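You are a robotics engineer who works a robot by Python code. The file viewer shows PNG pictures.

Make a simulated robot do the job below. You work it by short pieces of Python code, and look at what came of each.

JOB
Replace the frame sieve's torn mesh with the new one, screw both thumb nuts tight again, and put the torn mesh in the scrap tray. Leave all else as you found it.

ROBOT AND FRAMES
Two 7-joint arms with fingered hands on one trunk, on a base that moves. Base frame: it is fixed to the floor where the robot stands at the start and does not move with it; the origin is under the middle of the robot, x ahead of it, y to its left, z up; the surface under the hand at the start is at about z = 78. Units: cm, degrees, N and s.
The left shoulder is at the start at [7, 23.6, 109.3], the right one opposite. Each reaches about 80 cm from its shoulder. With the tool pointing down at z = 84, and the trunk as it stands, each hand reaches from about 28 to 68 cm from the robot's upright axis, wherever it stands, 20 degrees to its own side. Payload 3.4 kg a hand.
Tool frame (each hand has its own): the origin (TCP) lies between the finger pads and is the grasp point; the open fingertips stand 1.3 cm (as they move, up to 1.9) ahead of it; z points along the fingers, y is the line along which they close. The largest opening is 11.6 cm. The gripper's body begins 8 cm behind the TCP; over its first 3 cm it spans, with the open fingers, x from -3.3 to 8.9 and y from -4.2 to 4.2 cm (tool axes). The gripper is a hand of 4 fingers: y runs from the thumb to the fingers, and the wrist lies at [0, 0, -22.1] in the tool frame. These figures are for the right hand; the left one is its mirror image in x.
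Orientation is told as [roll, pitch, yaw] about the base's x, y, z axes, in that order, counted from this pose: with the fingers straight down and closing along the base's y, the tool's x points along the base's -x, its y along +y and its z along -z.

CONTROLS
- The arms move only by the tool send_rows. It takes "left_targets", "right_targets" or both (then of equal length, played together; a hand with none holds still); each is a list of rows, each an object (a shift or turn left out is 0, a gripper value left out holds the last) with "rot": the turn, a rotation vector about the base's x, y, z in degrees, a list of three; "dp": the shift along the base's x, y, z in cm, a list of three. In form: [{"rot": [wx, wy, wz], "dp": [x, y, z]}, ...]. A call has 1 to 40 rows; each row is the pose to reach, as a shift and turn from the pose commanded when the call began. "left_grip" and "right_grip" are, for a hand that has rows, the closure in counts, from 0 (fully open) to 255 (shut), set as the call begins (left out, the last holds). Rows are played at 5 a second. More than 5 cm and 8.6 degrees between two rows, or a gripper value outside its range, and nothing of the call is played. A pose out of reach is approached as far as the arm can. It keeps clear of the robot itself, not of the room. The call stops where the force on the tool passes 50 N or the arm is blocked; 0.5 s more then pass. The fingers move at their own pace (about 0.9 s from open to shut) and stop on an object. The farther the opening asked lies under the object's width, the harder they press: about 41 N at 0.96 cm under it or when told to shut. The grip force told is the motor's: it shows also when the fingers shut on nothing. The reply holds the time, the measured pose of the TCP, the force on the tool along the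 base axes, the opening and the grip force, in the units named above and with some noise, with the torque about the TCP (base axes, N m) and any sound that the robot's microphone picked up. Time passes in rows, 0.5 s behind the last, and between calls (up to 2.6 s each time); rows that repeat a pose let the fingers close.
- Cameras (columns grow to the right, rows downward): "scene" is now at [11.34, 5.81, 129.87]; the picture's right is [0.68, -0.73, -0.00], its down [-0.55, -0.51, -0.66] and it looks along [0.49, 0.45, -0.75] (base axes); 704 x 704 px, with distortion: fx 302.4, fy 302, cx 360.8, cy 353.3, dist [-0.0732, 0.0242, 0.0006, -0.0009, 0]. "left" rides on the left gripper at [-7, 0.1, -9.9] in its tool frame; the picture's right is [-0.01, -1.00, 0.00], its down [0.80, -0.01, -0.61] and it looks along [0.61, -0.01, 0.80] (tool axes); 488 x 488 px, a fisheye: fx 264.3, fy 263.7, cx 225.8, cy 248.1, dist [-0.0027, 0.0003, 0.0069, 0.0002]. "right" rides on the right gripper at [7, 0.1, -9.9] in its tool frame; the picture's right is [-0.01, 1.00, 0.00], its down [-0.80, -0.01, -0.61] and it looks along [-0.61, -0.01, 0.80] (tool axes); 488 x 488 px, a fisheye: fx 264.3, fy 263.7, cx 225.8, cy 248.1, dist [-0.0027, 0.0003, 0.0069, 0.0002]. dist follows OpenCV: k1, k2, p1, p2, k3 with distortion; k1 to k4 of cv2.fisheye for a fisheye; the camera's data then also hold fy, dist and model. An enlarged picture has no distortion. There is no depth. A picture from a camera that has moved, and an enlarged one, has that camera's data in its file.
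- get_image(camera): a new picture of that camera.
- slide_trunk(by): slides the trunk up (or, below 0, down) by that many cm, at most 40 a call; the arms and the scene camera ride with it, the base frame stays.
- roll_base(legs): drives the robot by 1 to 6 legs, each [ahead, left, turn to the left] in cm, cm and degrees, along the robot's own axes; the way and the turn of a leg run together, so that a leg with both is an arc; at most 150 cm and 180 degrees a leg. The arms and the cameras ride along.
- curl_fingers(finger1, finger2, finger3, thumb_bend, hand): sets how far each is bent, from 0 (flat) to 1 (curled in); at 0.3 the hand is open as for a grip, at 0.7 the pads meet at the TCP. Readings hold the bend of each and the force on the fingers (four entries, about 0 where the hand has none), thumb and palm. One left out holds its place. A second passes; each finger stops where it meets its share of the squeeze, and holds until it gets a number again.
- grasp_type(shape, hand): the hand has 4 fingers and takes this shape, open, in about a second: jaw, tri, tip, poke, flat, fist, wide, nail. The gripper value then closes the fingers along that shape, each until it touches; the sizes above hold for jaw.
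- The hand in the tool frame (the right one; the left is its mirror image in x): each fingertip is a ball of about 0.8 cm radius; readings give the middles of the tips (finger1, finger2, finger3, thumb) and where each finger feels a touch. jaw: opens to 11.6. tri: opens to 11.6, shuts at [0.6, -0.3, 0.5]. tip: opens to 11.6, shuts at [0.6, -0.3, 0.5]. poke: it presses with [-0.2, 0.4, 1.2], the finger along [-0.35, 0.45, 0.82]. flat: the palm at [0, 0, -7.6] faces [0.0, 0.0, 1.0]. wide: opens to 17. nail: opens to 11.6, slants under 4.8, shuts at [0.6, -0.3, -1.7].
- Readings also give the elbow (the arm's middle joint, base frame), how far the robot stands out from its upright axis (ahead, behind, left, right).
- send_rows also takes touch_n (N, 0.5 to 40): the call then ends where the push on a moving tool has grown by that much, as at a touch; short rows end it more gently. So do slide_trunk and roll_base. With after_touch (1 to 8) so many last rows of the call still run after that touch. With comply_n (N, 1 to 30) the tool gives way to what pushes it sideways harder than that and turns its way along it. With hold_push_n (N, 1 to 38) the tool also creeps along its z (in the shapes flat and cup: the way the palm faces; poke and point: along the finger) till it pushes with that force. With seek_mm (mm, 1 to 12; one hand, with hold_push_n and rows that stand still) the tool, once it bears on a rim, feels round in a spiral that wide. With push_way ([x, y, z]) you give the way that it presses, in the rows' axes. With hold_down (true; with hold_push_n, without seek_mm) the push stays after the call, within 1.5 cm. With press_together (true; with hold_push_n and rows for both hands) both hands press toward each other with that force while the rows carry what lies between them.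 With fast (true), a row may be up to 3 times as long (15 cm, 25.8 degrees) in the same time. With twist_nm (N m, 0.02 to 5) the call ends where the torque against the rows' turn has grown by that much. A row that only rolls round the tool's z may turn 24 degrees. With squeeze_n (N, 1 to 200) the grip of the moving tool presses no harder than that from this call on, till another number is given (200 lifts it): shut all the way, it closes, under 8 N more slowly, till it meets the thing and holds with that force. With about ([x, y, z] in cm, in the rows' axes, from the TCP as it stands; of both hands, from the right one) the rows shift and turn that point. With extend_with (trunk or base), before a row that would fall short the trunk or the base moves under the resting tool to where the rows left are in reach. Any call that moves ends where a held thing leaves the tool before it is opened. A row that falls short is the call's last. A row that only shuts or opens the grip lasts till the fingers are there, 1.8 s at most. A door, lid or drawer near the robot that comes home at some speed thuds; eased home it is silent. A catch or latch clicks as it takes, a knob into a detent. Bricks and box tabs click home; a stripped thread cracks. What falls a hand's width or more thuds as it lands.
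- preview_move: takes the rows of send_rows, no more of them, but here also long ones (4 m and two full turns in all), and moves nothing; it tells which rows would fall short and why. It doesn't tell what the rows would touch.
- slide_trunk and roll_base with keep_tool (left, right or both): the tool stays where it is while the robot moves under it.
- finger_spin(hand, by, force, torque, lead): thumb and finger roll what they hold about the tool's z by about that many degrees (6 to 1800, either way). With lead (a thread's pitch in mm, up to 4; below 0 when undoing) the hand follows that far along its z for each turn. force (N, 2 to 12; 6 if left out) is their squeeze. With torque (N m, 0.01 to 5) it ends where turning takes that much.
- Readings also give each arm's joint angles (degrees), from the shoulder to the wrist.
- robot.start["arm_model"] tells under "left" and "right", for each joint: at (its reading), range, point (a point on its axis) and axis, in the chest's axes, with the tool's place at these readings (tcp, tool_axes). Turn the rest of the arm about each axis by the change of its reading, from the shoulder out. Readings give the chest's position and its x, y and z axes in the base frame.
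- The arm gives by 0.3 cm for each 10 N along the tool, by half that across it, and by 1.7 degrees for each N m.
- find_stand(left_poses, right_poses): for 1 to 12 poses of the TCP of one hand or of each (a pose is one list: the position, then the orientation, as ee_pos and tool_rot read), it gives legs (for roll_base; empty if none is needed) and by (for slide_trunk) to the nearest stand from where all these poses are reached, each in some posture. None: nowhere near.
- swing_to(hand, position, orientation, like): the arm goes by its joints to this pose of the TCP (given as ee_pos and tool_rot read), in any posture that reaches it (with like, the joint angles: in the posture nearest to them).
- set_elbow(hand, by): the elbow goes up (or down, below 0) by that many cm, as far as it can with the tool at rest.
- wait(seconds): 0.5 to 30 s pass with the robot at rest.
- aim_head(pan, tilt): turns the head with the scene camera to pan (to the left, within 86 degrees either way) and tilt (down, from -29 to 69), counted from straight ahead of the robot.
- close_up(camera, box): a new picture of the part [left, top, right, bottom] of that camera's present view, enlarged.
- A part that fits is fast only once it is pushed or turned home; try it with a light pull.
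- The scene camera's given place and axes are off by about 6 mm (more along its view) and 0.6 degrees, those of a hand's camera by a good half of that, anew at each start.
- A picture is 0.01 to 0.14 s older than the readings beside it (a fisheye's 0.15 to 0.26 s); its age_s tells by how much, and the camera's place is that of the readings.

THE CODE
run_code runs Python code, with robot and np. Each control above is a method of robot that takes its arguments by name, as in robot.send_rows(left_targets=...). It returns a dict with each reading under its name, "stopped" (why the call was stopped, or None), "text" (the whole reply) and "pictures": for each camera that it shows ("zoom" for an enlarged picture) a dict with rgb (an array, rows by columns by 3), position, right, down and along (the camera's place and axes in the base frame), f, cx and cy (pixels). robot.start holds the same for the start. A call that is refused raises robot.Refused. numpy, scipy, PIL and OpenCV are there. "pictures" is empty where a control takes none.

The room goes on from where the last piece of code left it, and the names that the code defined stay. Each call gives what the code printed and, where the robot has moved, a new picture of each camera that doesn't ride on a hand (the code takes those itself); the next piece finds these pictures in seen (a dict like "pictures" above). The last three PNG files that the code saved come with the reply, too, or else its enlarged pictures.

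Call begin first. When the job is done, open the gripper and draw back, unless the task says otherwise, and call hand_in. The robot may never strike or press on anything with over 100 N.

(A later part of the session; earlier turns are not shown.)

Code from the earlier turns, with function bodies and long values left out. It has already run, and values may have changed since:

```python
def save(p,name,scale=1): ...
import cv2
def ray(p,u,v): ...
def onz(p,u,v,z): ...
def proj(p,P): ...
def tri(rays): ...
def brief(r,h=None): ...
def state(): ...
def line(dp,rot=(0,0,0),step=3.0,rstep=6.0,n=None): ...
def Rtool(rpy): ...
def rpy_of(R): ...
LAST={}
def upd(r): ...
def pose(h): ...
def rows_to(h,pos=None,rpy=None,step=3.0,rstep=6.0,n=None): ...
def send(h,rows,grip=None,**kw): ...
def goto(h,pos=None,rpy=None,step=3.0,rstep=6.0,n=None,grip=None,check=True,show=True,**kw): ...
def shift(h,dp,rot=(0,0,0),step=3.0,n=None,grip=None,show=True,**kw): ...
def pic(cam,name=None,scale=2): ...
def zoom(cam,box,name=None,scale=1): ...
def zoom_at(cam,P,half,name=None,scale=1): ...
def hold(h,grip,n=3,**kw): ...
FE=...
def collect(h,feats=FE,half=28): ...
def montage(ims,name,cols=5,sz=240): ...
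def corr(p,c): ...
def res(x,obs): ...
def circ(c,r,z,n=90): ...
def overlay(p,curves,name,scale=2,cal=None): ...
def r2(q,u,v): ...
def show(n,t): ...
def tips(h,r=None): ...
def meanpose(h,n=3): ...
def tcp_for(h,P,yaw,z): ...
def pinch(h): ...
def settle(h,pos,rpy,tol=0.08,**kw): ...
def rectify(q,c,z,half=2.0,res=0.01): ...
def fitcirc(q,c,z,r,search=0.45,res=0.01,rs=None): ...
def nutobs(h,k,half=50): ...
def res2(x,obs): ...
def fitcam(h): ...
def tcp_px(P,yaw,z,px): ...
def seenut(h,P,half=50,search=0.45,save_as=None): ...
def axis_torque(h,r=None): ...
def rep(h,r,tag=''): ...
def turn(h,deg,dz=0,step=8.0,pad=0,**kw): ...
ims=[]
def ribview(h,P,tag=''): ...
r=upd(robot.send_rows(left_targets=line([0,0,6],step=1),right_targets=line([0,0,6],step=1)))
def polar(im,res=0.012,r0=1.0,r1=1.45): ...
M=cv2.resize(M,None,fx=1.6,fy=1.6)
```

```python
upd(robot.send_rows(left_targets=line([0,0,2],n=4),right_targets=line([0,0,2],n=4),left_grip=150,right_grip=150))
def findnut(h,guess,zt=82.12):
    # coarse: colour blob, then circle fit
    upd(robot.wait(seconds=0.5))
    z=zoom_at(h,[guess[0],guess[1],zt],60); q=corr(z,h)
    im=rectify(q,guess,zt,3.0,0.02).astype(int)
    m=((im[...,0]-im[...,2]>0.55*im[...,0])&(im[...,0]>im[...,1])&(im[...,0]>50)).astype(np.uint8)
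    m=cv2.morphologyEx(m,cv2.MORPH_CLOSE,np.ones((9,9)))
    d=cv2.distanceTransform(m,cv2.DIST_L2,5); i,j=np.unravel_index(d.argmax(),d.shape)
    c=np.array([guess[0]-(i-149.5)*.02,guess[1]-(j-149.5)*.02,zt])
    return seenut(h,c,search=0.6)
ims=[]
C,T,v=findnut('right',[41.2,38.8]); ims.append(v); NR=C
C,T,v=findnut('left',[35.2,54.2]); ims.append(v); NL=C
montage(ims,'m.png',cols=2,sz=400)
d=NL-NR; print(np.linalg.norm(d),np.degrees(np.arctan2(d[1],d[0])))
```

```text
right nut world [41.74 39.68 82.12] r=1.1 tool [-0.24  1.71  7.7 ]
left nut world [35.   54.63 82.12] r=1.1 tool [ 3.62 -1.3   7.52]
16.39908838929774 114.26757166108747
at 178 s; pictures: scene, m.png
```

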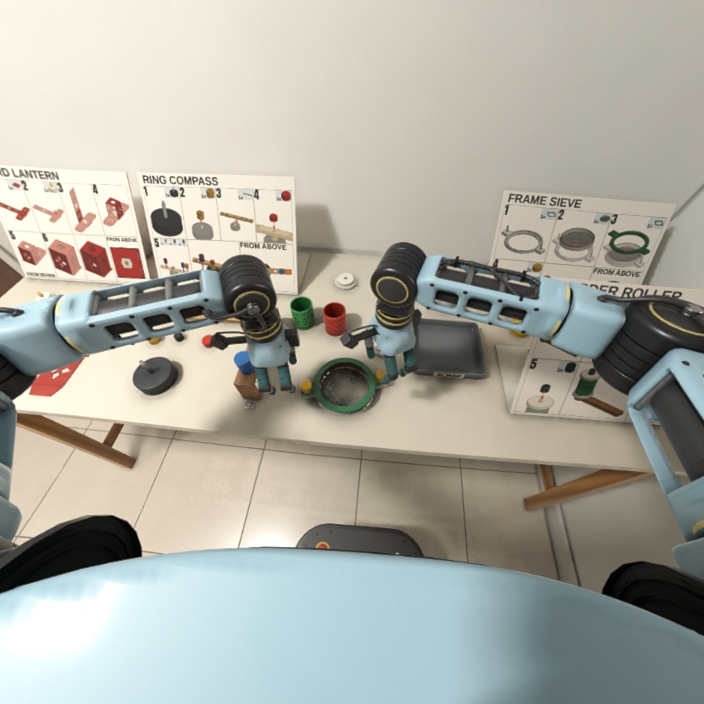

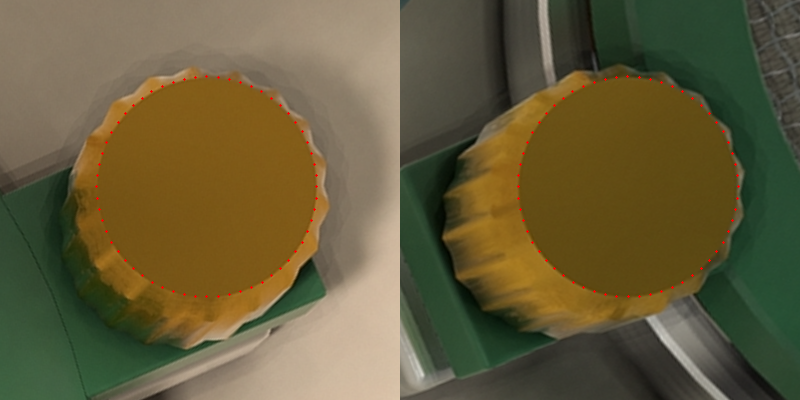

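```python
YS=24.3
goto('left',[NL[0],NL[1],85],[0,0,YS+90],step=1.5,grip=190)
C,T,v=seenut('left',NL)
r=shift('left',[C[0]-pose('left')[0][0],C[1]-pose('left')[0][1],82.8-pose('left')[0][2]],step=0.7)
r=shift('left',[0,0,-1.0],step=0.08,touch_n=4); print(r.get('left_touch'))
C,T,v=seenut('left',NL,half=70,save_as='o0.png')
```

```text
stopped=None t=179.3
left: pos=[35.12, 54.56, 84.97] rot=[0.0, -0.1, 114.5] F=[-0.2, 0.1, -0.5] T=[0.03, -0.01, 0.01] w=2.94 gf=0.2 ff=[0.1, 0.1, 0.0, 0.0, 0.0, 0.0] J=[69.2, 42.5, -88.1, 106.3, -108.4, 82.8, 79.1]
left nut world [35.17 54.77 82.12] r=1.1 tool [-0.13 -0.11  2.85]
stopped=None t=181.1
left: pos=[35.08, 54.76, 82.84] rot=[0.0, -0.1, 114.5] F=[-0.3, -0.8, 0.4] T=[-0.02, 0.01, 0.01] w=2.94 gf=0.0 ff=[0.0, 0.1, 0.1, 0.0, 0.1, 0.0] J=[67.3, 42.1, -89.2, 104.7, -110.5, 80.4, 78.6]
stopped=stopped in row 11 (left hand): the force on the tool changed by as much as was asked; the commanded pose now lies on the row's line, as far along as the tool got t=183.8
left: pos=[35.14, 54.76, 82.26] rot=[0.0, 0.0, 114.5] F=[-0.1, -1.2, 0.0] T=[0.03, -0.03, -0.03] w=2.94 gf=0.0 ff=[0.1, 0.1, 0.1, 0.0, 0.1, 0.0] J=[66.6, 41.9, -89.5, 103.9, -111.1, 79.7, 78.3]
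None
left nut world [34.97 54.65 82.12] r=1.1 tool [0.03 0.2  0.15]
at 184 s; pictures: scene, o0.png
```

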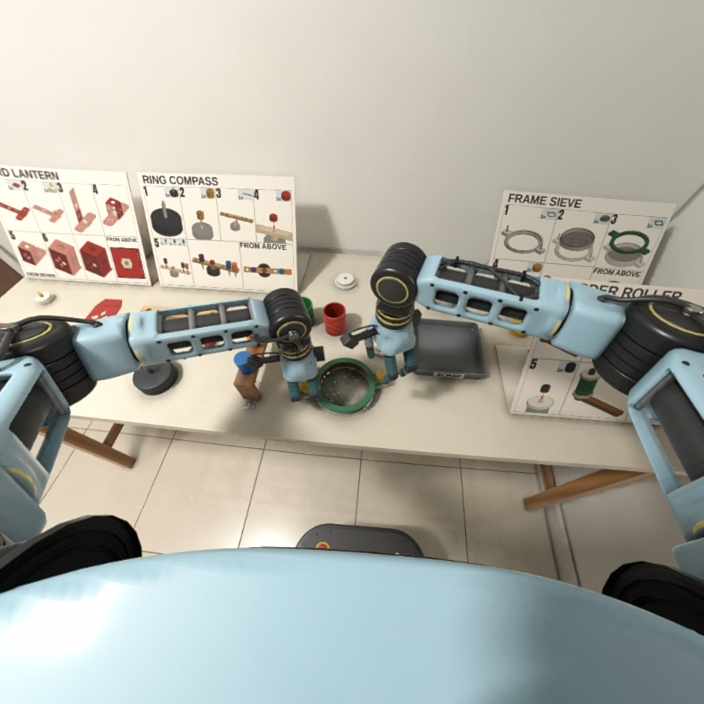

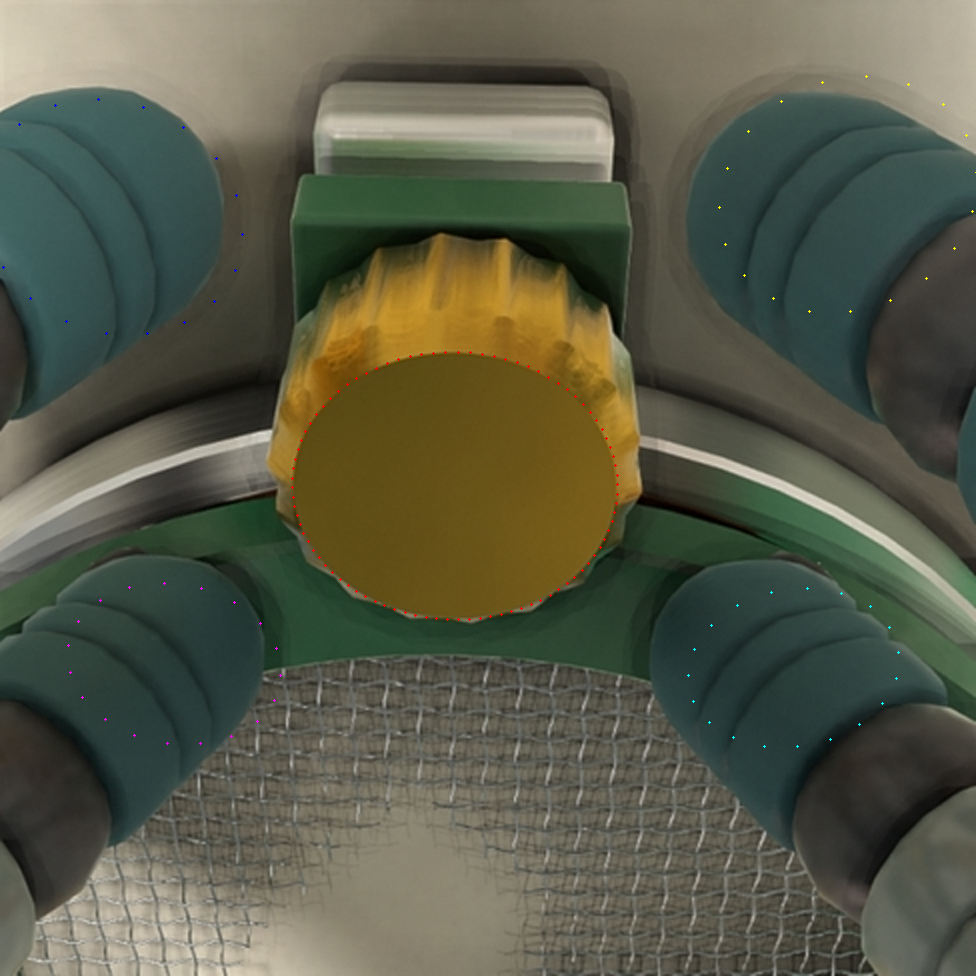

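```python
r=hold('left',255,8,squeeze_n=200); rep('left',r); print(r['left_fingertips'],r.get('left_touch'),r['left_finger forces'])
C,T,v=seenut('left',NL,half=70,save_as='o0.png')
```

```text
stop=None pinch=[34.37 56.47 81.78] rot=[-0.1, 0.0, 114.5] F=[-0.16, 0.58, 0.69] Tz=-0.018 w=0.0 gf=41.3 ff=[0.1, 0.0, 0.0, 0.1] otherF=[-0.06, -0.07, 0.02] []
[[-1.83, 0.53, 0.36], [1.81, 0.19, 0.39], [1.94, -0.31, 0.37], [-1.91, 0.09, 0.12]] None [0.1, 0.0, 0.0, 0.1, 0.0, 0.1]
left nut world [34.93 54.59 82.12] r=1.1 tool [0.04 0.27 0.11]
at 188 s; pictures: scene, o0.png
```

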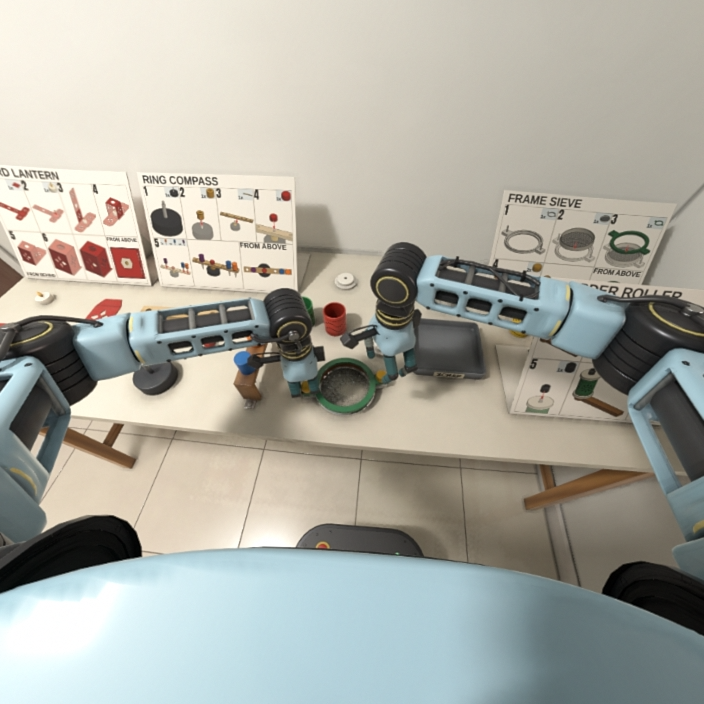

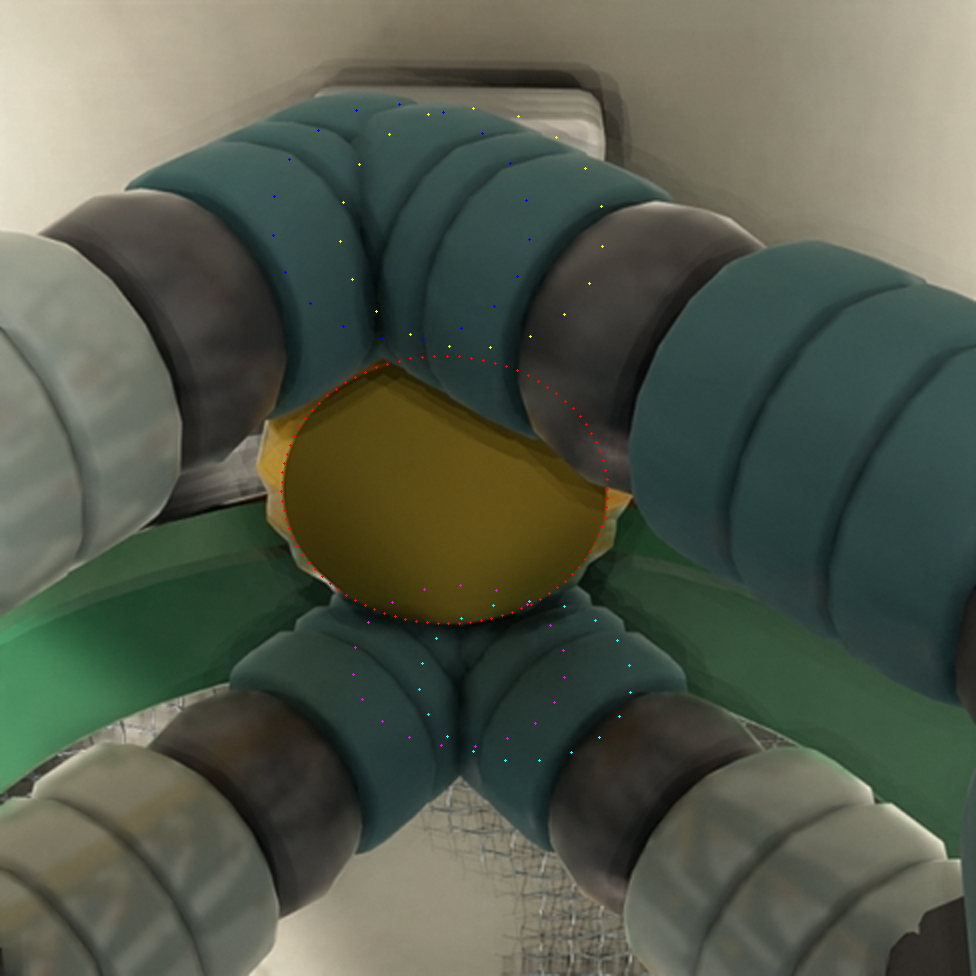

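```python
r=hold('left',None,10,hold_push_n=16,hold_down=True); brief(r,'left'); print(r['left_fingertips'],r.get('left_mean force'),r.get('left_touch'))
def center_on(h,P,yaw,z,tol=0.07,half=60):
    for k in range(3):
        C,T,v=seenut(h,P,half=half)
        e=np.array([T[0]-TGT[h][0],T[1]-TGT[h][1],0]); dp=pose(h)[1]@e; dp[2]=z-pose(h)[0][2]
        if np.hypot(*e[:2])<tol and abs(dp[2])<0.1: break
        shift(h,dp,n=2,show=False); P=C
    return C
TGT={'right':(1.95,-0.06),'left':(-1.9,0.18)}
y0=YS-90-14
goto('right',tcp_for('right',NR,y0,85),[0,0,y0],step=1.5,grip=175)
C,T,v=seenut('right',NR)
goto('right',tcp_for('right',C,y0,82.3),[0,0,y0],step=0.5,touch_n=6)
NR=center_on('right',C,y0,81.92)
brief(LAST,'right')
C,T,v=seenut('right',NR,half=70,save_as='o0.png')
```

```text
stopped=None t=189.8
left: pos=[35.23, 54.58, 81.99] rot=[-0.4, 0.5, 114.5] F=[-2.3, 1.8, 14.4] T=[-0.22, -0.14, -0.04] w=0.0 gf=41.2 ff=[0.0, 0.1, 0.0, 0.0, 0.0, 0.1] J=[66.2, 41.8, -89.4, 103.5, -111.5, 78.8, 78.0]
[[-1.94, 0.74, 0.38], [1.85, -0.53, -0.28], [1.92, -0.58, 0.42], [-1.79, 0.59, -0.28]] [-1.38, 1.26, 13.97] None
stopped=None t=191.5
right: pos=[42.03, 37.79, 85.01] rot=[0.1, 0.1, -79.8] F=[0.2, -0.6, 0.6] T=[0.02, -0.02, 0.0] w=3.79 gf=0.1 ff=[0.0, 0.0, 0.0, 0.0, 0.0, 0.0] J=[73.0, 19.4, -90.4, 85.1, 74.2, -82.6, 66.7]
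right nut world [42.19 40.04 82.12] r=1.06 tool [2.18 0.56 2.9 ]
stopped=None t=193.8
right: pos=[42.7, 38.14, 82.21] rot=[0.1, -0.1, -79.5] F=[-0.2, 0.9, -0.3] T=[0.02, 0.01, -0.04] w=3.81 gf=0.1 ff=[0.0, 0.0, 0.1, 0.1, 0.1, 0.0] J=[70.5, 17.4, -91.4, 80.3, 72.6, -79.9, 64.5]
right nut world [42.63 40.47 82.12] r=1.14 tool [2.32 0.35 0.08]
right nut world [43.05 40.35 82.12] r=1.06 tool [1.61 0.27 0.02]
right nut world [43.5  40.51 82.12] r=1.06 tool [ 1.92  0.6  -0.01]
stopped=None t=200.4
right: pos=[43.86, 38.55, 81.95] rot=[-0.4, 0.4, -79.6] F=[-0.7, 0.4, 7.4] T=[0.15, 0.31, 0.0] w=3.65 gf=0.1 ff=[0.1, 0.1, 0.1, 0.0, 8.9, 0.1] J=[70.7, 15.4, -91.7, 75.2, 74.1, -78.6, 61.3]
right nut world [43.68 40.09 82.12] r=1.1 tool [ 1.54  0.11 -0.12]
at 201 s; pictures: scene, o0.png
```

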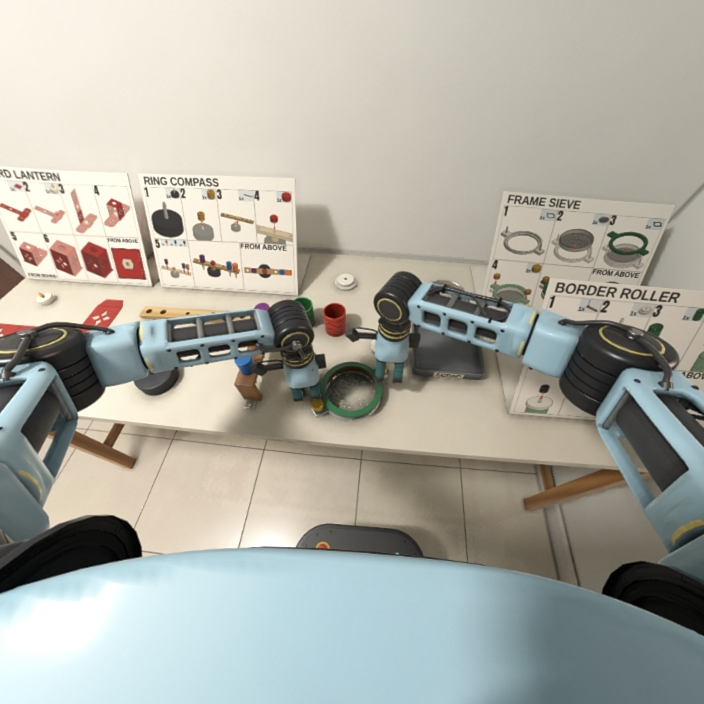

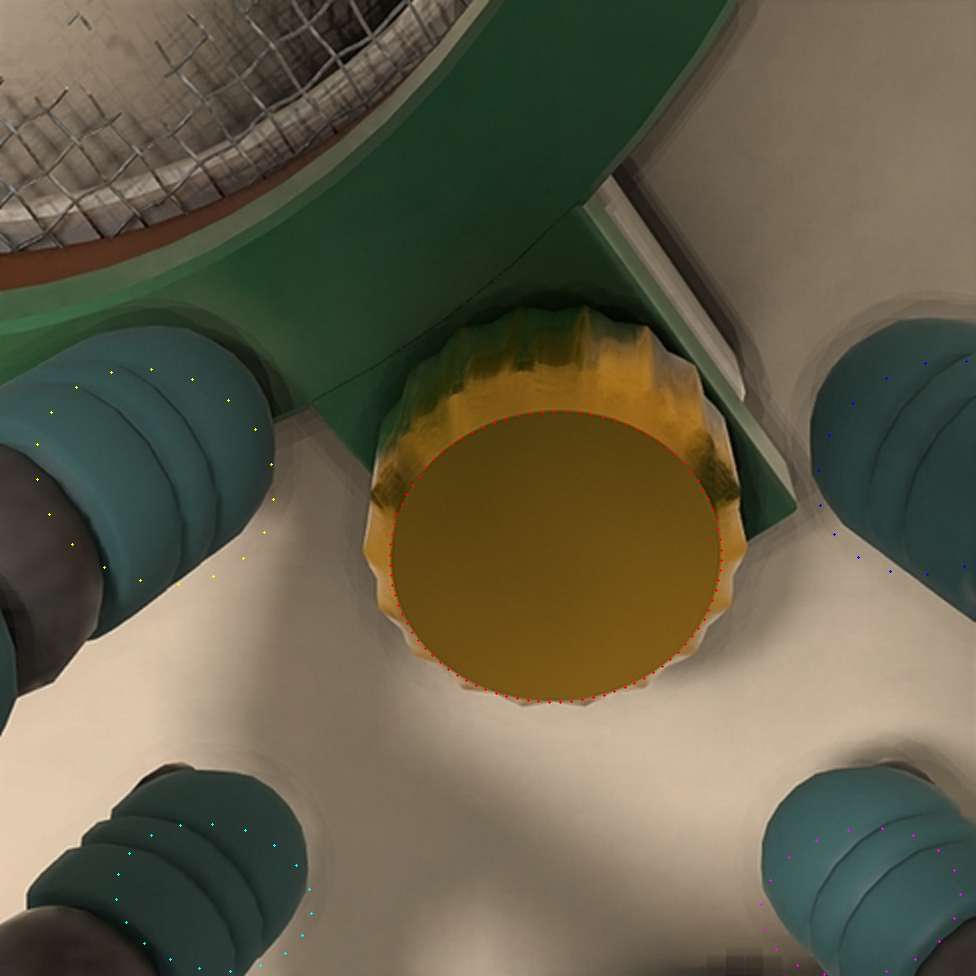

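```python
r=upd(robot.wait(seconds=0.5)); print(r['text'])
pic('right','r.png'); pic('left','l.png')
zoom_at('scene',[37,47,82],75,'z1.png')
```

```text
clock: 203.7
left_ee_pos: [35.06, 54.74, 79.98]
left_tool_rot: [-0.1, 0.0, 114.6]
left_ft_force: [0.0, 0.0, -0.2]
left_mean force: [-0.18, 0.49, -0.1]
left_still pressing with: 16
left_wrist_torque: [0.0, 0.03, 0.02]
left_width: 0.0
left_finger_force: 41.2
left_shape: tip
left_bend: [0.76, 0.75, 0.7, 0.7]
left_finger forces: [0.0, 0.1, 0.1, 0.0, 0.1, 0.0]
left_fingertips: [[-1.83, -0.41, -0.03], [1.93, -0.1, 0.27], [1.91, -0.73, 0.66], [-1.29, 0.52, 0.0]]
left_joint angles: [64.2, 40.4, -90.7, 100.6, -113.2, 76.8, 77.5]
left_elbow: [15.17, 76.37, 110.14]
right_ee_pos: [43.91, 38.55, 82.01]
right_tool_rot: [-0.4, 0.5, -79.6]
right_ft_force: [0.3, -0.1, 10.9]
right_mean force: [-0.12, 0.51, 11.07]
right_wrist_torque: [0.17, 0.38, 0.01]
right_width: 3.65
right_finger_force: 0.1
right_shape: tip
right_bend: [0.57, 0.57, 0.57, 0.58]
right_finger forces: [0.0, 0.0, 0.1, 0.1, 11.5, 0.1]
right_fingertips: [[1.87, 2.72, 0.53], [-1.94, 2.64, 0.38], [-1.94, -2.64, 0.49], [1.88, -2.59, 0.47]]
right_touch: [-, -, -, [1.88, -2.75, 1.35]]
right_joint angles: [70.7, 15.3, -91.7, 75.0, 74.0, -78.5, 61.3]
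right_elbow: [32.12, 11.1, 110.99]
trunk travel left (down, up): [-70.4, 23.6]
robot x, y, heading: [-5.62, 32.9, 10.1]
stands out: [55.4, 26.3, 45.5, 34.4]
chest position: [-4.77, 33.03, 119.89]
chest axes: [[0.9843, 0.1762, -0.0018], [-0.1762, 0.9843, -0.0006], [0.0016, 0.001, 1.0]]
head pan, tilt: [5.1, 55.0]
at 205 s; pictures: scene, r.png, l.png, z1.png
```

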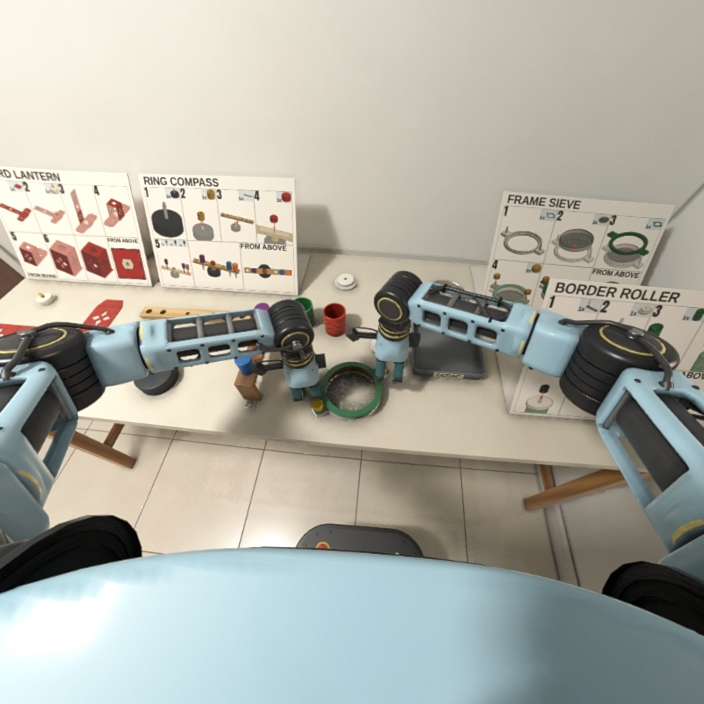

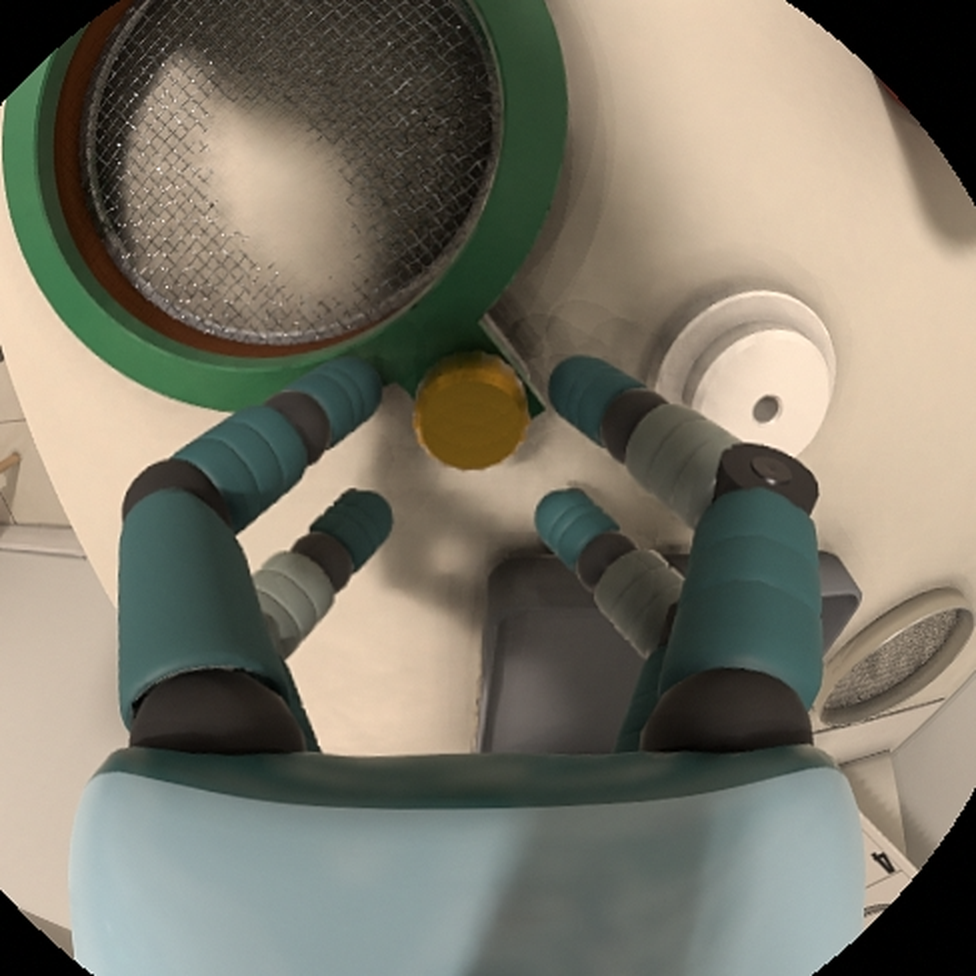

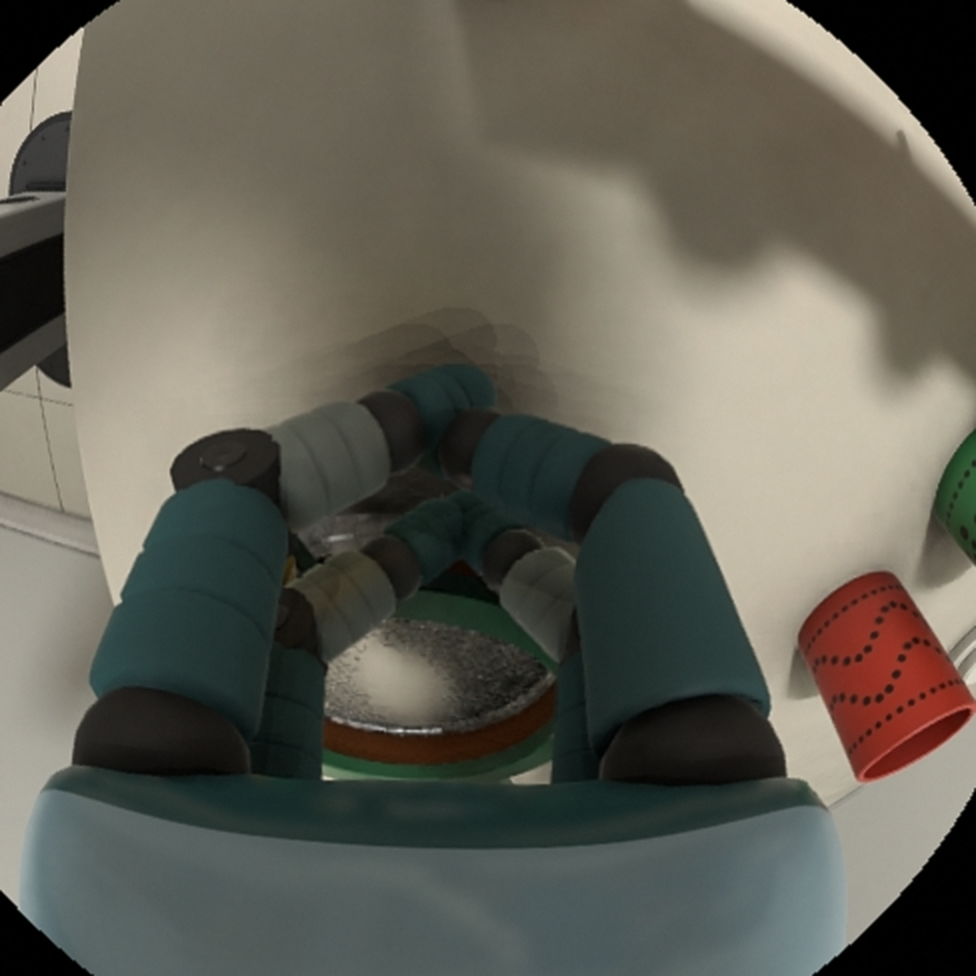

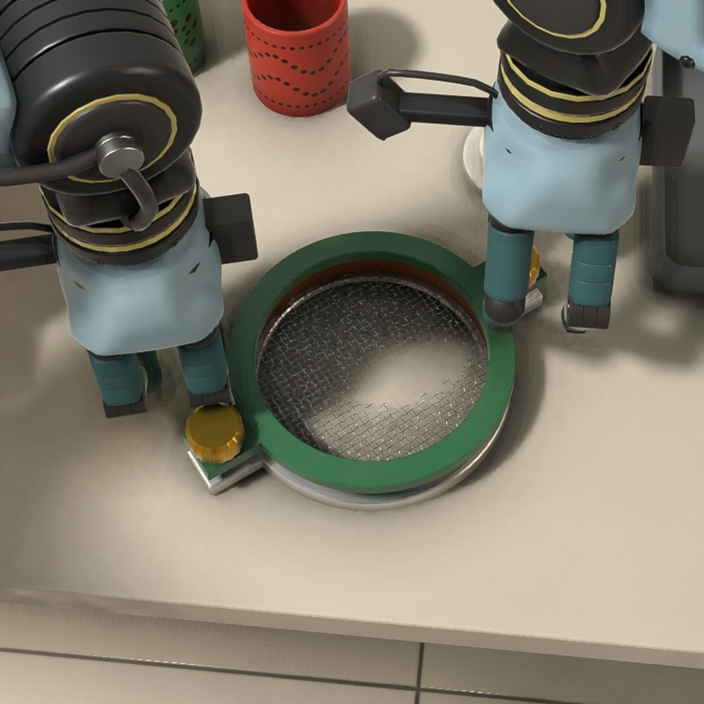

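```python
r=upd(robot.send_rows(left_targets=line([0,0,9],n=9),right_targets=line([0,0,7],n=9))); brief(r)
upd(robot.send_rows(left_targets=line([0,0,3],n=4),right_targets=line([0,0,3],n=4),left_grip=100,right_grip=150))
print(LAST['left_fingertips'])
ims=[]
C,T,v=findnut('right',[43.7,40.1]); ims.append(v); NR=C
s=pic('scene'); 
C,T,v=findnut('left',[31.3,51.2]); ims.append(v); NL=C
montage(ims,'m.png',cols=2,sz=400)
d=NL-NR; print(np.linalg.norm(d),np.degrees(np.arctan2(d[1],d[0])),(NL+NR)/2)
pic('left','l.png')
```

```text
stopped=None t=209.7
left: pos=[35.11, 54.69, 88.85] rot=[-0.1, 0.0, 114.6] F=[-0.3, 0.3, -0.2] T=[0.0, 0.04, -0.01] w=0.0 gf=41.6 ff=[0.0, 0.0, 0.1, 0.0, 0.0, 0.0] J=[71.5, 43.9, -84.7, 109.3, -105.3, 87.2, 79.4]
right: pos=[44.06, 38.59, 88.55] rot=[-0.1, 0.0, -79.7] F=[0.3, -0.5, -0.5] T=[-0.02, -0.04, 0.0] w=3.6 gf=0.0 ff=[0.0, 0.1, 0.1, 0.0, 0.0, 0.0] J=[75.9, 17.7, -87.5, 81.7, 76.8, -86.1, 64.0]
[[-1.91, -0.44, -0.35], [1.83, 4.29, 0.55], [1.84, -4.38, 0.53], [-1.37, 0.14, -0.36]]
right nut world [43.87 39.9  82.12] r=1.1 tool [1.62 0.12 9.51]
left nut world [31.58 50.99 82.12] r=1.1 tool [1.87 4.89 9.66]
16.55391796524316 137.9381803169546 [37.725 45.445 82.12 ]
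at 216 s; pictures: scene, m.png, l.png
```

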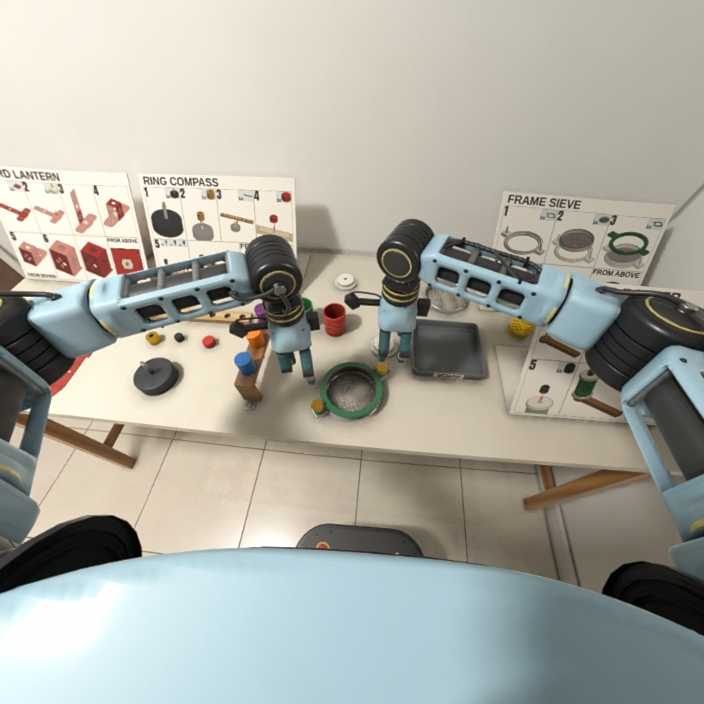

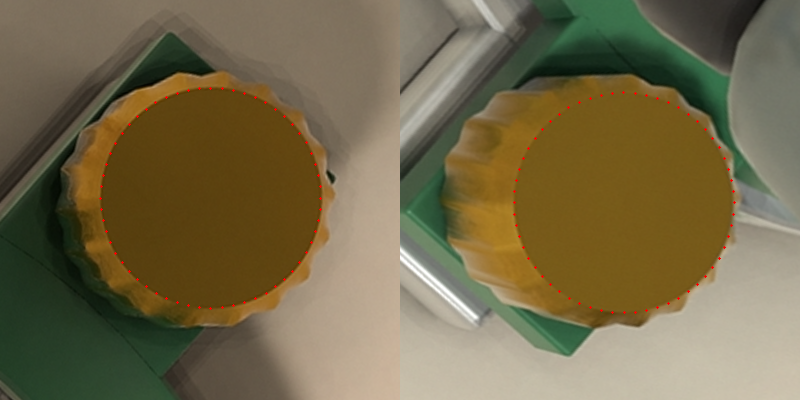

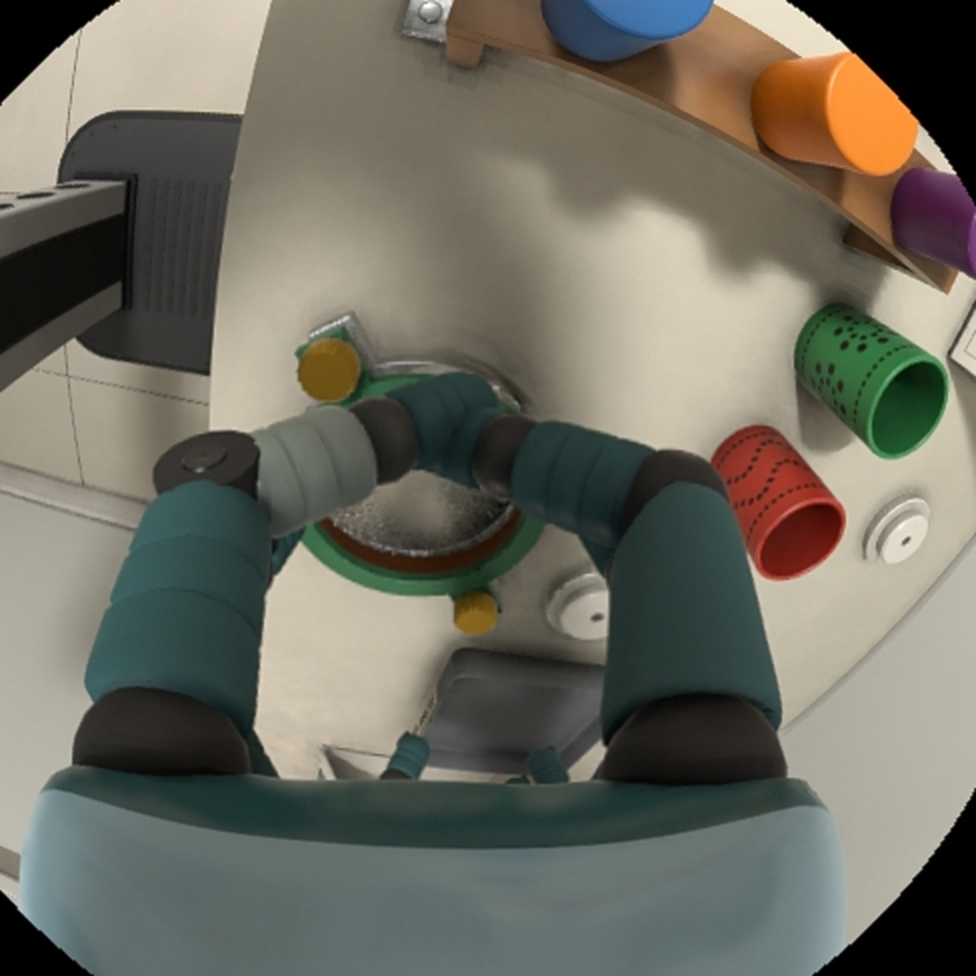

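```python
def fing(h,r=None):
    r=r or LAST; print(r['stopped'],r[h+'_shape'],'w',r[h+'_width'],'gf',r[h+'_finger_force'],'bend',r[h+'_bend'],r[h+'_fingertips'],r[h+'_finger forces'])
r=upd(robot.wait(seconds=0.5)); fing('left')
r=hold('left',0,6); fing('left')
zoom('left',[130,130,330,330],'l.png',2)
```

```text
None tip w 3.14 gf 0.0 bend [0.78, 0.46, 0.46, 0.89] [[-1.86, -0.48, -0.5], [1.83, 4.29, 0.55], [1.84, -4.38, 0.53], [-1.38, 0.1, -0.38]] [0.1, 0.1, 0.0, 0.0, 0.0, 0.0]
None tip w 11.56 gf 0.0 bend [0.3, 0.3, 0.3, 0.22] [[-1.85, 6.61, 0.52], [1.86, 6.66, 0.41], [1.88, -6.63, 0.37], [-1.78, -6.54, 0.49]] [0.0, 0.1, 0.0, 0.1, 0.1, 0.1]
at 221 s; pictures: scene, l.png
```

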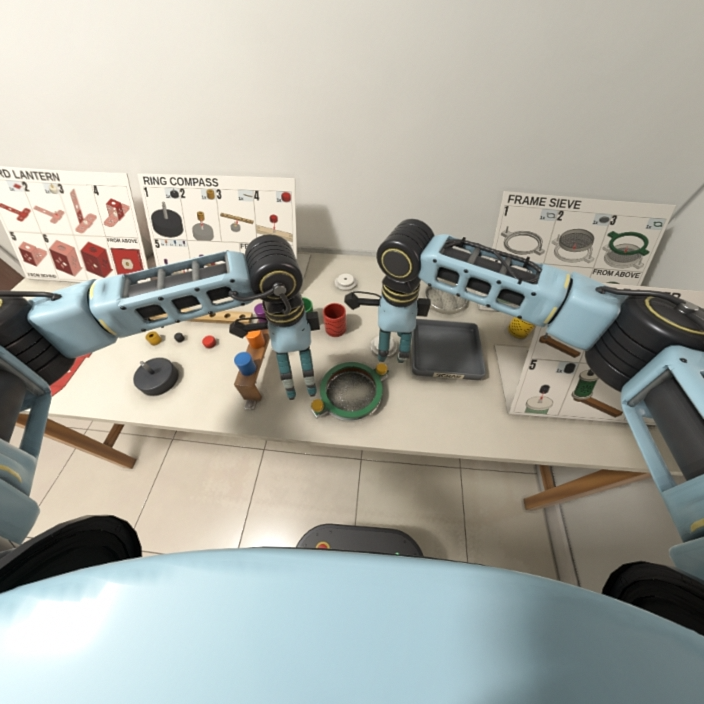

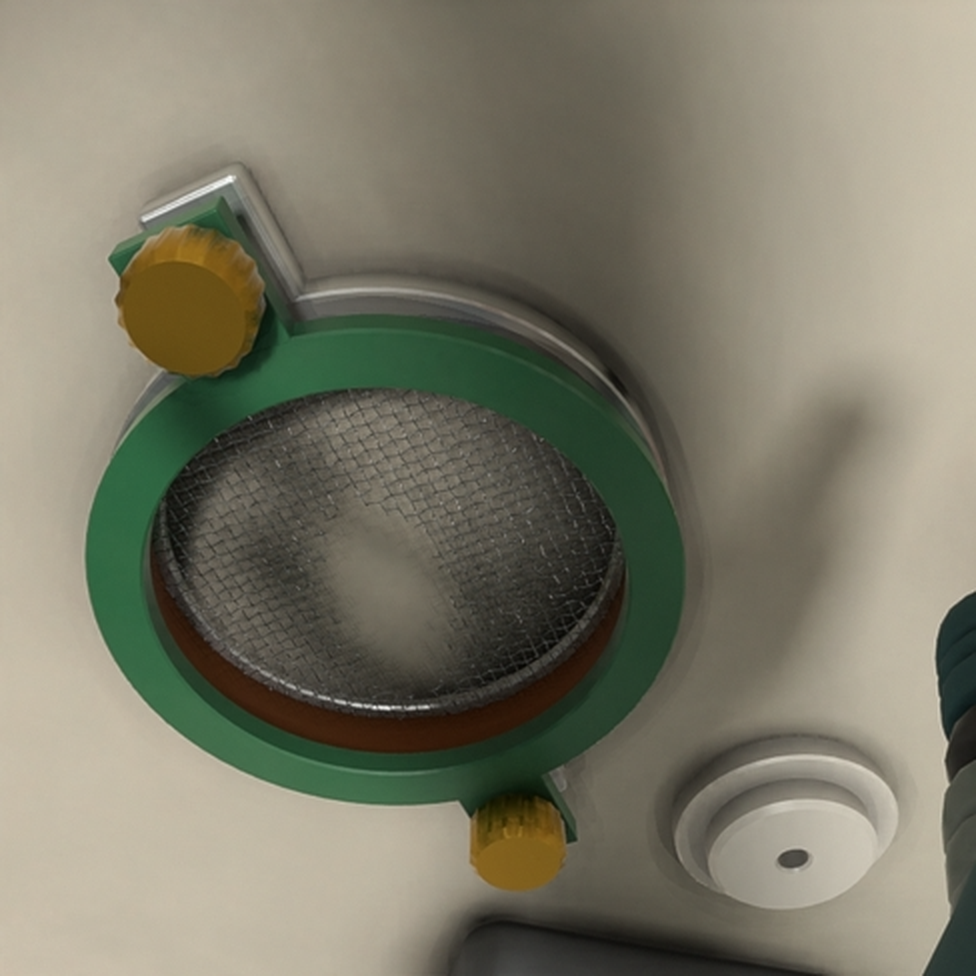

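```python
goto('right',[38,24,97],[0,0,-40],rstep=8)
SC=(NL+NR)/2; AX=137.9
goto('left',[SC[0],SC[1],93],[0,0,AX],rstep=8)
r=upd(robot.grasp_type(shape='wide',hand='left')); fing('left')
for g in [0,20,40,60,80,100]:
    r=hold('left',g,3); print(g,end=' '); fing('left')
r=hold('left',0,3)
pic('left','l.png')
```

```text
stopped=None t=222.7
right: pos=[38.01, 24.03, 97.07] rot=[0.1, 0.0, -40.1] F=[-0.3, 0.1, 0.8] T=[0.01, 0.03, 0.0] w=4.75 gf=0.0 ff=[0.0, 0.0, 0.0, 0.0, 0.0, 0.0] J=[81.4, 51.4, -82.0, 119.5, 85.7, -93.6, 27.7]
stopped=None t=224.1
left: pos=[37.69, 45.37, 92.95] rot=[0.0, -0.2, 137.8] F=[0.6, 0.8, 0.7] T=[0.0, -0.02, -0.01] w=11.56 gf=0.0 ff=[0.1, 0.0, 0.0, 0.0, 0.1, 0.0] J=[74.8, 25.4, -81.3, 99.6, -103.3, 94.3, 110.4]
None wide w 16.73 gf 0.1 bend [0.0, 0.01, 0.01, 0.0] [[-1.78, 9.16, -1.25], [1.91, 9.09, -1.11], [1.9, -9.09, -1.12], [-1.8, -9.38, -1.49]] [0.0, 0.0, 0.0, 0.0, 0.0, 0.0]
0 None wide w 16.82 gf 0.1 bend [0.0, 0.0, 0.01, 0.0] [[-1.78, 9.16, -1.25], [1.93, 9.41, -1.44], [1.9, -9.09, -1.12], [-1.8, -9.38, -1.49]] [0.1, 0.1, 0.0, 0.0, 0.1, 0.0]
20 None wide w 15.61 gf 0.0 bend [0.07, 0.08, 0.07, 0.27] [[-1.97, 8.69, -0.75], [1.93, 8.65, -0.77], [1.95, -8.68, -0.78], [-1.81, -8.68, -0.7]] [0.0, 0.0, 0.0, 0.1, 0.0, 0.1]
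40 None wide w 14.03 gf 0.1 bend [0.16, 0.15, 0.16, 0.31] [[-1.94, 7.93, -0.44], [1.89, 7.96, -0.47], [1.91, -7.89, -0.36], [-1.86, -8.01, -0.39]] [0.0, 0.0, 0.0, 0.0, 0.0, 0.0]
60 None wide w 12.97 gf 0.0 bend [0.23, 0.23, 0.22, 0.31] [[-1.95, 7.28, 0.15], [1.95, 7.32, 0.03], [1.83, -7.43, 0.12], [-1.93, -7.25, 0.13]] [0.1, 0.1, 0.0, 0.1, 0.1, 0.1]
80 None wide w 11.47 gf 0.1 bend [0.3, 0.3, 0.3, 0.31] [[-1.89, 6.6, 0.41], [1.93, 6.67, 0.44], [1.88, -6.62, 0.47], [-1.88, -6.63, 0.41]] [0.0, 0.1, 0.0, 0.0, 0.0, 0.0]
100 None wide w 10.33 gf 0.0 bend [0.35, 0.35, 0.35, 0.34] [[-1.92, 5.88, 0.57], [1.96, 5.9, 0.53], [1.89, -5.83, 0.54], [-1.84, -5.88, 0.49]] [0.0, 0.1, 0.0, 0.0, 0.0, 0.1]
at 234 s; pictures: scene, l.png
```

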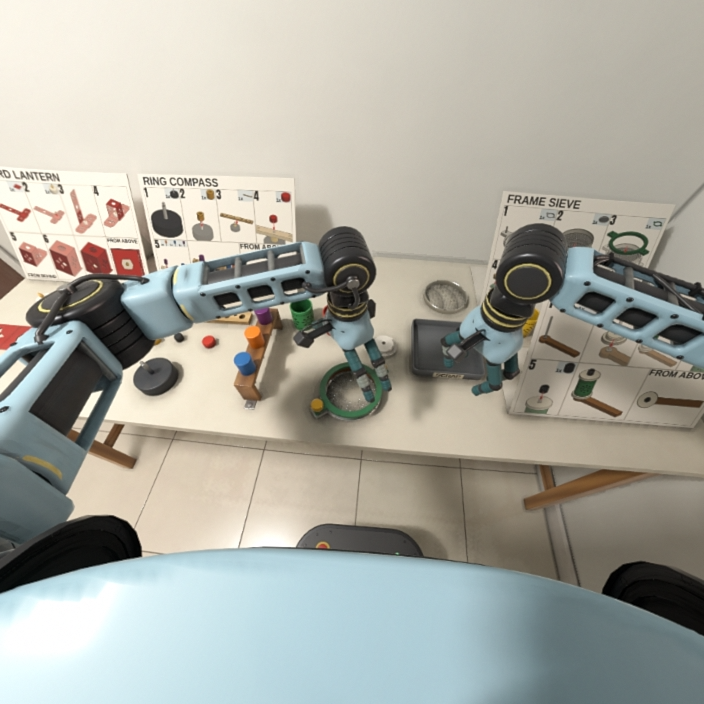

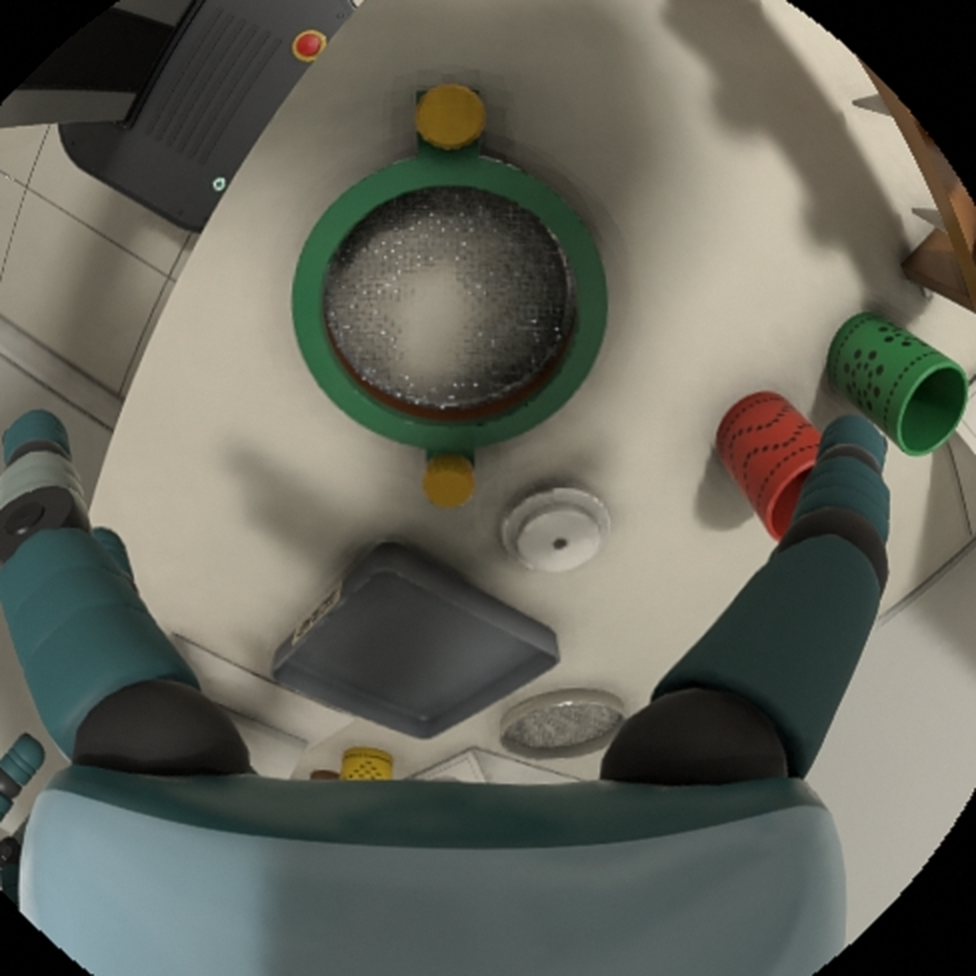

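```python
def ringfit(h,c,z,r,rs,half=110,search=0.6,res=0.02):
    zz=zoom_at(h,[c[0],c[1],z],half); q=corr(zz,h)
    C,rr,vis=fitcirc(q,c,z,r,search=search,res=res,rs=rs)
    p,R=pose(h); print('circle',C.round(2),round(rr,2),'tool',(R.T@(C-p)).round(2)); return C,rr,vis
C,rr,v1=ringfit('left',SC,80.75,6.9,np.arange(6.5,6.9,0.04))
C2,rr2,v2=ringfit('left',SC,80.75,5.8,np.arange(5.3,5.8,0.04))
montage([v1,v2],'m.png',cols=2,sz=600)
goto('left',[SC[0],SC[1],84],[0,0,AX],step=2,grip=22)
goto('left',[SC[0],SC[1],80.45],[0,0,AX],step=0.5,touch_n=5)
r=hold('left',255,8,squeeze_n=14); brief(r,'left'); fing('left'); print(r.get('left_touch'))
pic('left','l.png'); zoom_at('scene',[37,46,82],75,'z1.png')
```

```text
circle [37.72 45.38 80.75] 6.82 tool [ 0.04 -0.04 12.18]
circle [37.61 45.52 80.75] 5.38 tool [-0.15 -0.07 12.18]
stopped=None t=235.2
left: pos=[37.76, 45.58, 84.02] rot=[-0.3, -0.1, 137.7] F=[-0.1, -1.3, 0.8] T=[-0.02, 0.01, -0.02] w=15.5 gf=0.1 ff=[0.0, 0.0, 0.0, 0.0, 0.1, 0.1] J=[67.3, 24.1, -87.3, 93.7, -111.5, 84.9, 107.7]
stopped=None t=237.2
left: pos=[37.72, 45.42, 80.46] rot=[0.0, 0.2, 137.8] F=[-0.5, -0.4, -1.0] T=[-0.04, -0.02, 0.02] w=15.51 gf=0.1 ff=[0.1, 0.0, 0.0, 0.1, 0.0, 0.0] J=[64.3, 23.1, -89.1, 90.3, -114.0, 80.8, 106.6]
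stopped=None t=239.9
left: pos=[37.83, 45.41, 80.89] rot=[-0.1, 0.5, 137.6] F=[0.8, 0.8, 9.4] T=[0.03, 0.0, -0.07] w=11.81 gf=13.9 ff=[14.6, 14.5, 14.1, 0.0, 16.4, 0.0] J=[64.5, 23.1, -88.9, 90.5, -114.0, 81.1, 106.5]
None wide w 11.81 gf 13.9 bend [0.27, 0.27, 0.28, 0.31] [[-1.85, 6.87, 0.39], [1.93, 6.96, 0.28], [1.89, -6.73, 0.37], [-1.89, -6.81, 0.38]] [14.6, 14.5, 14.1, 0.0, 16.4, 0.0]
[[-1.76, 6.59, -0.04], [1.83, 6.7, 0.09], [1.87, -6.58, 0.11], [-1.86, -6.53, 0.1]]
at 240 s; pictures: scene, m.png, l.png, z1.png
```

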